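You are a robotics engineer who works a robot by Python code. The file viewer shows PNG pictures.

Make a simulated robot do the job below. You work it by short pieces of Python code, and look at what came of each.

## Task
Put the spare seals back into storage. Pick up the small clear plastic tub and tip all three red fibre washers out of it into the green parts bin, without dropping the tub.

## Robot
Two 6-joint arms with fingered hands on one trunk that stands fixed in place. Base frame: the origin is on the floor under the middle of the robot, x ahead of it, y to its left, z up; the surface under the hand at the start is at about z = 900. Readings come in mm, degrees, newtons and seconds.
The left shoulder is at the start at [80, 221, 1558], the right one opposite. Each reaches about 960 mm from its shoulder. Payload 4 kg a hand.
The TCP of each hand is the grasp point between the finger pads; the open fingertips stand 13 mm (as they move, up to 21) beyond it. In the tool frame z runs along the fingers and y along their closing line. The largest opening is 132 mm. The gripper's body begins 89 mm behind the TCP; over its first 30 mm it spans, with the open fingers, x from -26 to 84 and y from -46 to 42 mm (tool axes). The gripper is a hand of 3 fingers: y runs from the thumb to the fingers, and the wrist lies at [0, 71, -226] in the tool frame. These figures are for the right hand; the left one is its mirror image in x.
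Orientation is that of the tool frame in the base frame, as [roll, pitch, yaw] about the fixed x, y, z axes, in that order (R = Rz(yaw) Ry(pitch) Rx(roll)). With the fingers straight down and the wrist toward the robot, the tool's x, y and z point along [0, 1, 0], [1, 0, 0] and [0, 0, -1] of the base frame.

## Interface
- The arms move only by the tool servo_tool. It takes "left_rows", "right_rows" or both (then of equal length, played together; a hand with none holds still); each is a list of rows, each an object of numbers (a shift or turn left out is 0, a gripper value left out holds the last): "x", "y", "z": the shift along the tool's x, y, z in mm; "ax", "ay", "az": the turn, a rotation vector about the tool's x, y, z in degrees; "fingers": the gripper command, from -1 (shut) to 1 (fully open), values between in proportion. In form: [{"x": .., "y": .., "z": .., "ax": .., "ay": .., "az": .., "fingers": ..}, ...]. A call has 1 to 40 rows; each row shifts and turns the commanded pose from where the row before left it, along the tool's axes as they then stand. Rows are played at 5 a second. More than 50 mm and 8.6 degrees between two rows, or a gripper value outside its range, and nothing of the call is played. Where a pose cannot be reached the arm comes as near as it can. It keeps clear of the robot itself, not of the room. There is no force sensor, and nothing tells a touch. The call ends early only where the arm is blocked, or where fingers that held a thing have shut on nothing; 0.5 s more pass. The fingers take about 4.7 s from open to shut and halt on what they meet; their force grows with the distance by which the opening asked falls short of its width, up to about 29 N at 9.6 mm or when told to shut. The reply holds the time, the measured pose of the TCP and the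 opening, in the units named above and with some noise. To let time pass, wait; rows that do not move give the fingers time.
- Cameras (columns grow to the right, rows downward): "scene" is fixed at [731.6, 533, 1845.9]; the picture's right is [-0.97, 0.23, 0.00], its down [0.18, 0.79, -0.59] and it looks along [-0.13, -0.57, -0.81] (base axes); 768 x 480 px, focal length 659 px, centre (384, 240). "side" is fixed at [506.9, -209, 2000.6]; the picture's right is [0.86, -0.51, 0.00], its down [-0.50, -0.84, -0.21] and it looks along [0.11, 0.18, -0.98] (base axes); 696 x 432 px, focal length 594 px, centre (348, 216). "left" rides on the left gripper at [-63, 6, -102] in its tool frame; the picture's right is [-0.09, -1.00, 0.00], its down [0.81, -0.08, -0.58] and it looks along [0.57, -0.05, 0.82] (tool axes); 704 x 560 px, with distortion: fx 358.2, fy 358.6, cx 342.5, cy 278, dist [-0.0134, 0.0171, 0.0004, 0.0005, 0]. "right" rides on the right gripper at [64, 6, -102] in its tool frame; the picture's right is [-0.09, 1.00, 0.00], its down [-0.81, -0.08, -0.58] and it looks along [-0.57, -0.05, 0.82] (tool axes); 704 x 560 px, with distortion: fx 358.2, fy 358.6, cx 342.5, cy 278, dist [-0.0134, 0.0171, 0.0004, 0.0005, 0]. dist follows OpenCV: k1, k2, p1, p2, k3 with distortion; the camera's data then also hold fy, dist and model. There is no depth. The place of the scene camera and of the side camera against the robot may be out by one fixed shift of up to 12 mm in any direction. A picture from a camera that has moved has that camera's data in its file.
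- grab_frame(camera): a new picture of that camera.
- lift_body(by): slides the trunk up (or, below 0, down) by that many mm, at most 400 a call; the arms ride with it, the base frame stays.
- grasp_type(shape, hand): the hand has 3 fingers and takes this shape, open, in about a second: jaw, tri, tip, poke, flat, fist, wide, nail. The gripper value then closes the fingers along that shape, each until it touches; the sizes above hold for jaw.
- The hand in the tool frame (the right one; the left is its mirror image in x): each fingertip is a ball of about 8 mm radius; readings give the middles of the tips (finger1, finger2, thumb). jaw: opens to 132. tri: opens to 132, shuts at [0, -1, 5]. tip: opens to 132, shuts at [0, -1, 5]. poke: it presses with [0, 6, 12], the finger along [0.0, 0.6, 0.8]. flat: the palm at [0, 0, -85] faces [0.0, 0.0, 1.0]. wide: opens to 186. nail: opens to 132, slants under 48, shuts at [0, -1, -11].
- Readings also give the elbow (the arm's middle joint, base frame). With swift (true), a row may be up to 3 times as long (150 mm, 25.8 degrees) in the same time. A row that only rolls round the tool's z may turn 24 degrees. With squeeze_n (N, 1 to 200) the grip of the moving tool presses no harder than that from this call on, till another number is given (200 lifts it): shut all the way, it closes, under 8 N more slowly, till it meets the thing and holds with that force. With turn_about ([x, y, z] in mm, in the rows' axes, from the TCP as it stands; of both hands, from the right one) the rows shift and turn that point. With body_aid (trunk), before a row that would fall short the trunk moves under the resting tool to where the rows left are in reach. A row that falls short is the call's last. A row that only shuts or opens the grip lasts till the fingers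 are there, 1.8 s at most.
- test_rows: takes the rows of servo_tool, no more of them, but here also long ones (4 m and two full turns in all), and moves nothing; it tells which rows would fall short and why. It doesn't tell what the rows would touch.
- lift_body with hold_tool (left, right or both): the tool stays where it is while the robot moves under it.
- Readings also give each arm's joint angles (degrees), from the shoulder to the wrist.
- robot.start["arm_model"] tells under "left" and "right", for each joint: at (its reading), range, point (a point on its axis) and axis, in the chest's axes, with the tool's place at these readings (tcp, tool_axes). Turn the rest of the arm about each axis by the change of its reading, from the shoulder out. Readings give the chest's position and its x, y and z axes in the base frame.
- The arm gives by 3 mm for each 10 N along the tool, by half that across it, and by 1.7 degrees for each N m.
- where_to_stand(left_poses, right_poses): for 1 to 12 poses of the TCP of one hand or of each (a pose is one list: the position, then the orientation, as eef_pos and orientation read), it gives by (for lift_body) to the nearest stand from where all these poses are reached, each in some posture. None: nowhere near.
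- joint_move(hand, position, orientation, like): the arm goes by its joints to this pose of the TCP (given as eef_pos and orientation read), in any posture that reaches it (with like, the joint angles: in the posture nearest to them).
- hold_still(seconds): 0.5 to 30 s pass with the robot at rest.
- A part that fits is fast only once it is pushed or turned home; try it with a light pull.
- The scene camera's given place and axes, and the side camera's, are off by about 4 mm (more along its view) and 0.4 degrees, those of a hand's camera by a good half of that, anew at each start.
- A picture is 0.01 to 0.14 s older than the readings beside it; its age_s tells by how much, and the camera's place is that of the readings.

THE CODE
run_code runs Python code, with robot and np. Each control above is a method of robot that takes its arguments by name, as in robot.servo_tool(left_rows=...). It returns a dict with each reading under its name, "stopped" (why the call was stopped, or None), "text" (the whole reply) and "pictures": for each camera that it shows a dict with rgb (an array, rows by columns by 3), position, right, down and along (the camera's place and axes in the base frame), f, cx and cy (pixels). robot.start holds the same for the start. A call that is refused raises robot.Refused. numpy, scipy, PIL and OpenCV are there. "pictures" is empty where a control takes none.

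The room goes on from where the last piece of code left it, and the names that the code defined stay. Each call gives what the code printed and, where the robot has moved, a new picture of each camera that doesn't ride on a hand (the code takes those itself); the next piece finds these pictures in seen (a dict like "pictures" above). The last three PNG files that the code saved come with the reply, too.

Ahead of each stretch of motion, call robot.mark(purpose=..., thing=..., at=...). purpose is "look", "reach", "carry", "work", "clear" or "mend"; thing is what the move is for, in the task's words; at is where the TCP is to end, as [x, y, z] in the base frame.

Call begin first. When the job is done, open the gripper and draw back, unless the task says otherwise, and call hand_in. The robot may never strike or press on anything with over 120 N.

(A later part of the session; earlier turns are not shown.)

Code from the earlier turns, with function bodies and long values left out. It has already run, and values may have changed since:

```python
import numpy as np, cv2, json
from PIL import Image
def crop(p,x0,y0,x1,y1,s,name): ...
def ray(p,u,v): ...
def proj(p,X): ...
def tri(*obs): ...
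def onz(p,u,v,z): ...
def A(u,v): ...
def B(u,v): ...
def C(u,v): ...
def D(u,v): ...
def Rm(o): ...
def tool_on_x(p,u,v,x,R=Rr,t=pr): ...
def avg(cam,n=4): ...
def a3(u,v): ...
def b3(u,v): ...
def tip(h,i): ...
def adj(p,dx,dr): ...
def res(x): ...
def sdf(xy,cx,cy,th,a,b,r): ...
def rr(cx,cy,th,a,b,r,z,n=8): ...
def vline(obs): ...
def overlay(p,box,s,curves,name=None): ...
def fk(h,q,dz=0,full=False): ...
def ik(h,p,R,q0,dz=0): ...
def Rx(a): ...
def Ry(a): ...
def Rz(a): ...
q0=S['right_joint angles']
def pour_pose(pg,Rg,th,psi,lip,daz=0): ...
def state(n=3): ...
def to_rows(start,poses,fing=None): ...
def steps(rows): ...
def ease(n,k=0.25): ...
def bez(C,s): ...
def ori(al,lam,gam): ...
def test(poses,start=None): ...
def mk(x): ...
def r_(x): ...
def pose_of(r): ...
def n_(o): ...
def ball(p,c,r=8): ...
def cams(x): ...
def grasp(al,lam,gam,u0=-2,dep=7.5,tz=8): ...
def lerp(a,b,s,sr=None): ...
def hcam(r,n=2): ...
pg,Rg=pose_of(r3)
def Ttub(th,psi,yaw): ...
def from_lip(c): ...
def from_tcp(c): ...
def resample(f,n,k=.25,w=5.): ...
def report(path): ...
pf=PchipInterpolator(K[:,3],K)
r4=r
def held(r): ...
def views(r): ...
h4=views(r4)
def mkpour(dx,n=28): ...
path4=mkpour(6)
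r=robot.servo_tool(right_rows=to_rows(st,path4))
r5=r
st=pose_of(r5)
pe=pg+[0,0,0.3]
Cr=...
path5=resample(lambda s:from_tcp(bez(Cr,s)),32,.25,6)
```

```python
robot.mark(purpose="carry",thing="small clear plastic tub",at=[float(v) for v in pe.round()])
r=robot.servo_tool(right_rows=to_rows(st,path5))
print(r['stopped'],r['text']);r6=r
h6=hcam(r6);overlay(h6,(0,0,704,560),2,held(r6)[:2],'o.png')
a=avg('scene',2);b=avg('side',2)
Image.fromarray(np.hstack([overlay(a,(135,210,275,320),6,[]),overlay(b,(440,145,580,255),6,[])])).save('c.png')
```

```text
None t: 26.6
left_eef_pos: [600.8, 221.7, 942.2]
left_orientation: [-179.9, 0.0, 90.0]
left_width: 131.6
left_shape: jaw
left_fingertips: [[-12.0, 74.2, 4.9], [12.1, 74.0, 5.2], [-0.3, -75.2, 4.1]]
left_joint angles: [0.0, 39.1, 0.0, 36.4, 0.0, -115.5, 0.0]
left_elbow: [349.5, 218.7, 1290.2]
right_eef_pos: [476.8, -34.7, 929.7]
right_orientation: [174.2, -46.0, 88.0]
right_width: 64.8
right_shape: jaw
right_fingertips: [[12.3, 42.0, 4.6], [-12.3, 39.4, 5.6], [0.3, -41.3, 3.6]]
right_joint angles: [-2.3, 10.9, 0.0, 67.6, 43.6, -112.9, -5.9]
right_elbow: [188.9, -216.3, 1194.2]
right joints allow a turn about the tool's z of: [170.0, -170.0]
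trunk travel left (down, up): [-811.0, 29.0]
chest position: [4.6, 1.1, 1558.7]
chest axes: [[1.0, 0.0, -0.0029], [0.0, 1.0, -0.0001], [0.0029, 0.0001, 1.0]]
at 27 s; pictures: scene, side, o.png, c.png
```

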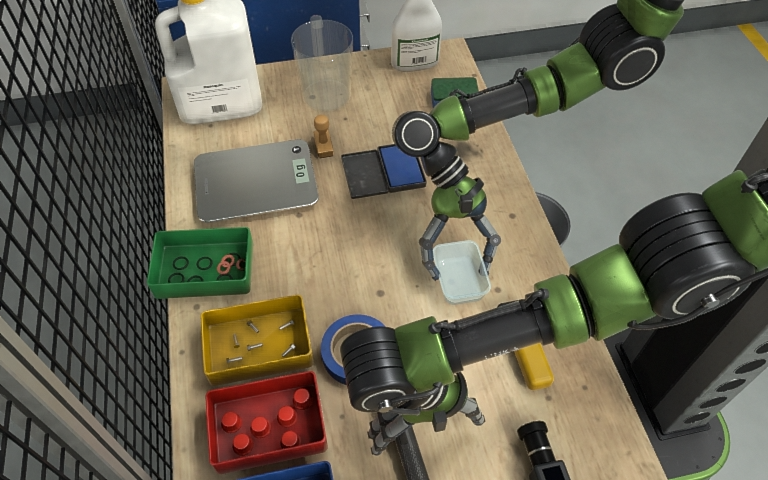

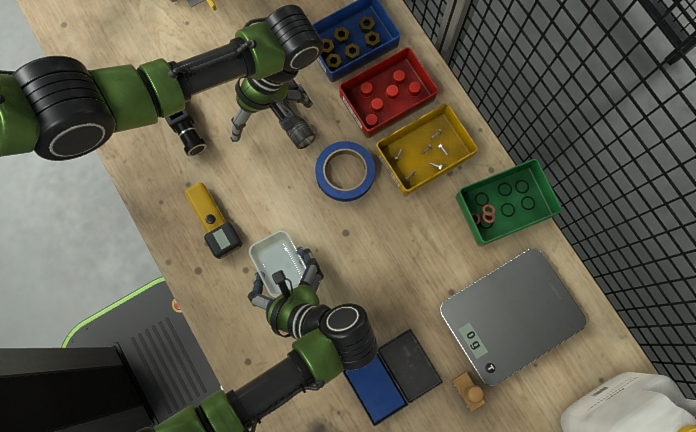

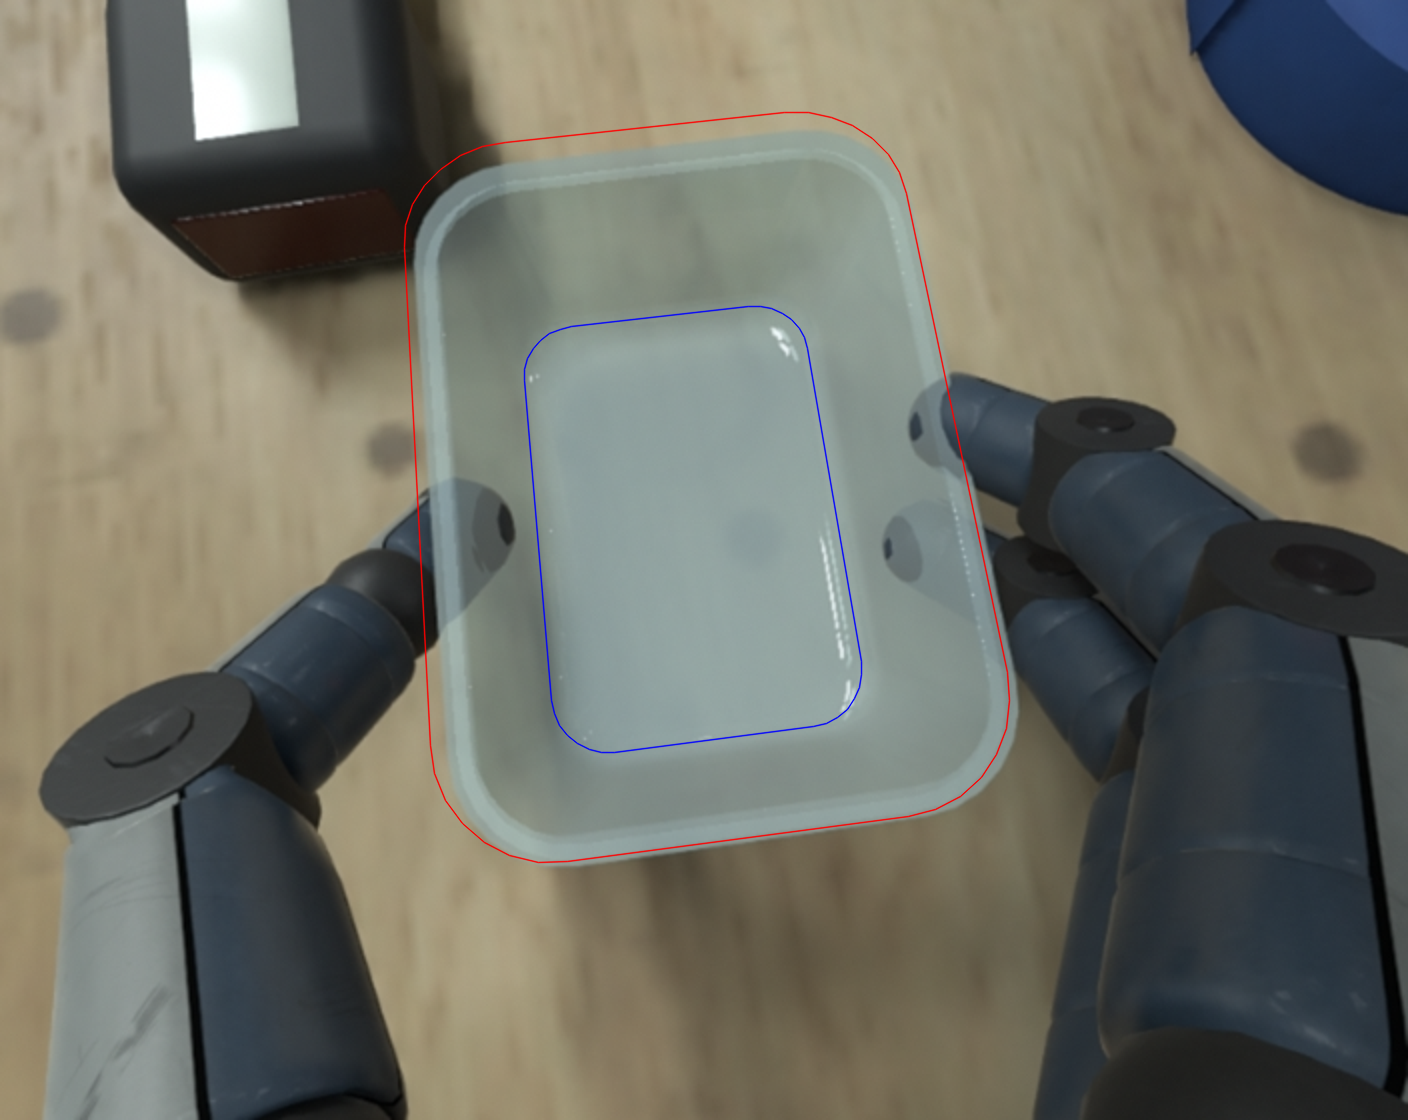

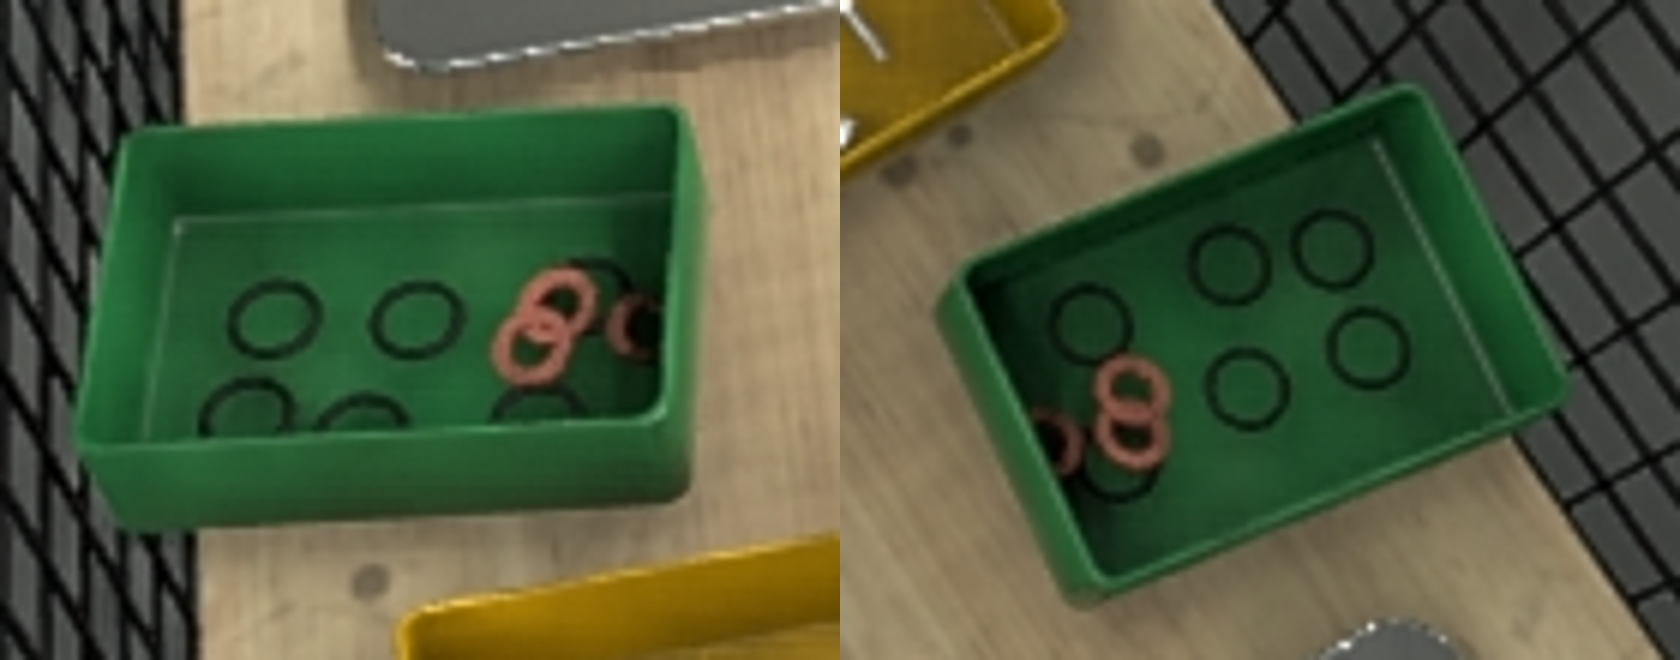

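```python
print([tri(C(*a),D(*b))[0] for a,b in (((643,327),(1045,442)),((556,303),(1133,433)),((529,350),(1132,390)))])
st=pose_of(r6)
dn=(st[0]+[0,0,-3.3],st[1])
Cb=[[*dn[0],46,4,6.2],[*(dn[0]+[0,-30,32]),46,9,16],[478,-125,1020,44,16,32]]
path6=[(lambda c:(c[:3],ori(*c[3:])))(bez(Cb,s)) for s in ease(10,.35)]
ok=True
for p,R in path6:
    tips=np.array([[12,62,5],[-12,62,5],[0,-63,5.]])@R.T+p
    cl=min(np.hypot(max(0,sdf(t[:2],476.8,-29,-3,39.7,54.7,17)),max(0,t[2]-941.4))-8 for t in tips);ok&=cl>5
    print(p,ik('right',p,R,q0)[0][5].round(1),round(cl),tips[2])
t=test([dn]+path6,st);print(t,ok)
if ok and t.startswith('every'):
    r=robot.servo_tool(right_rows=to_rows(st,[dn]));print(r['right_eef_pos'],r['stopped'])
    if r['right_eef_pos'][2]<928:
        robot.mark(purpose="clear",thing="small clear plastic tub",at=[478,-125,1020])
        r=robot.servo_tool(right_rows=[{'fingers':0.65}]+to_rows(dn,path6,[1]*10))
        print(r['stopped'],r['text'])
        Image.fromarray(robot.grab_frame(camera='right')['pictures']['right']['rgb']).save('r.png')
```

```text
[array([ 832.4, -136.2,  908.9]), array([ 856.1, -147.8,  911.6]), array([ 865.1, -136. ,  907.4])]
[476.8 -36.5 928.3] -112.1 14 [415.1 -25.5 920.1]
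[476.8 -41.8 934. ] -112.1 13 [415.6 -29.1 924.9]
[476.9 -50.3 942.9] -111.9 12 [416.5 -34.8 932.4]
[477.  -60.7 953.8] -111.6 11 [417.8 -42.  941.6]
[477.1 -72.3 965.8] -111.1 12 [419.5 -50.3 951.9]
[477.3 -84.9 978.9] -110.5 18 [421.5 -59.6 963.3]
[477.5 -98.6 993. ] -109.8 28 [424.  -69.9 975.5]
[ 477.7 -111.8 1006.5] -109.1 40 [426.6 -80.1 987.3]
[ 477.9 -121.5 1016.4] -108.6 49 [428.6 -87.7 996. ]
[ 478. -125. 1020.] -108.5 52 [429.3 -90.5 999.2]
every row is in reach True
[478.1, -34.5, 926.6] None
None t: 31.8
left_eef_pos: [599.8, 221.6, 942.1]
left_orientation: [-179.9, 0.0, 90.0]
left_width: 131.6
left_shape: jaw
left_fingertips: [[-12.0, 74.2, 4.9], [12.1, 74.0, 5.2], [-0.3, -75.2, 4.1]]
left_joint angles: [0.0, 39.3, 0.0, 36.0, 0.0, -115.4, 0.0]
left_elbow: [346.6, 220.4, 1292.1]
right_eef_pos: [478.9, -124.0, 1019.5]
right_orientation: [158.2, -41.9, 73.0]
right_width: 132.0
right_shape: jaw
right_fingertips: [[12.4, 74.1, 5.0], [-12.2, 74.1, 4.9], [0.4, -74.7, 3.4]]
right_joint angles: [8.5, -6.9, 0.0, 105.5, 45.4, -108.5, 12.7]
right_elbow: [71.4, -218.8, 1181.5]
right joints allow a turn about the tool's z of: [150.0, -180.0]
trunk travel left (down, up): [-811.0, 29.0]
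chest position: [3.1, -0.5, 1558.7]
chest axes: [[1.0, 0.0, -0.0025], [0.0, 1.0, 0.0], [0.0025, 0.0, 1.0]]
at 32 s; pictures: scene, side, r.png
```

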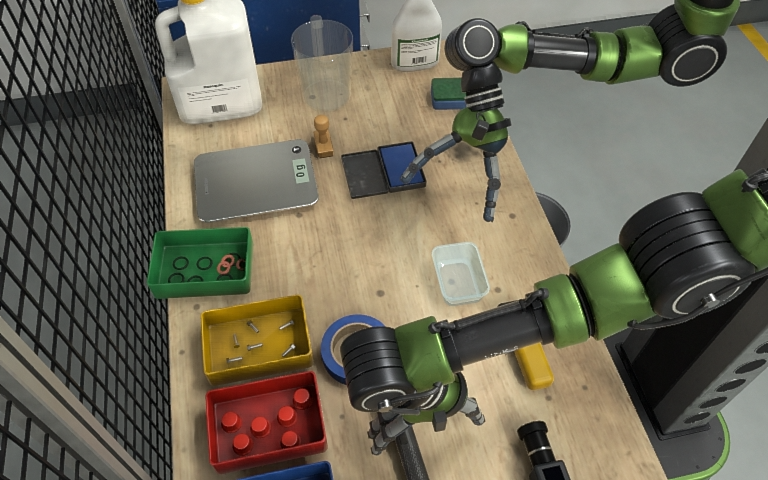

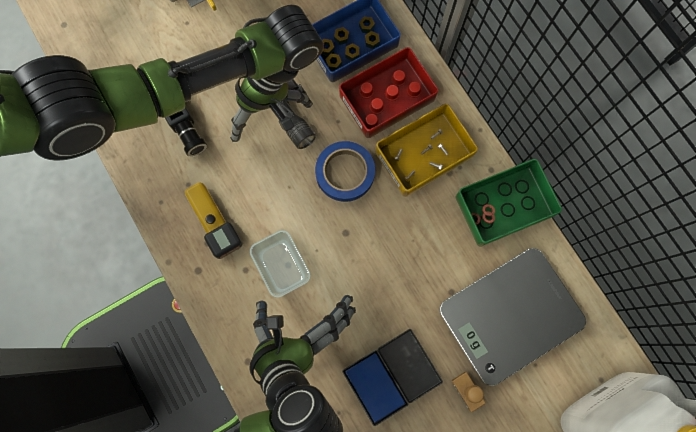

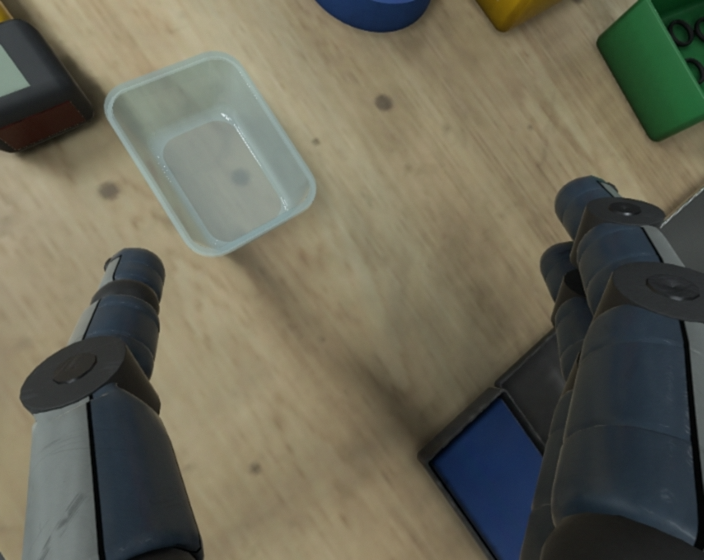

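Request:
hand_in()

```text
Handed in.
```

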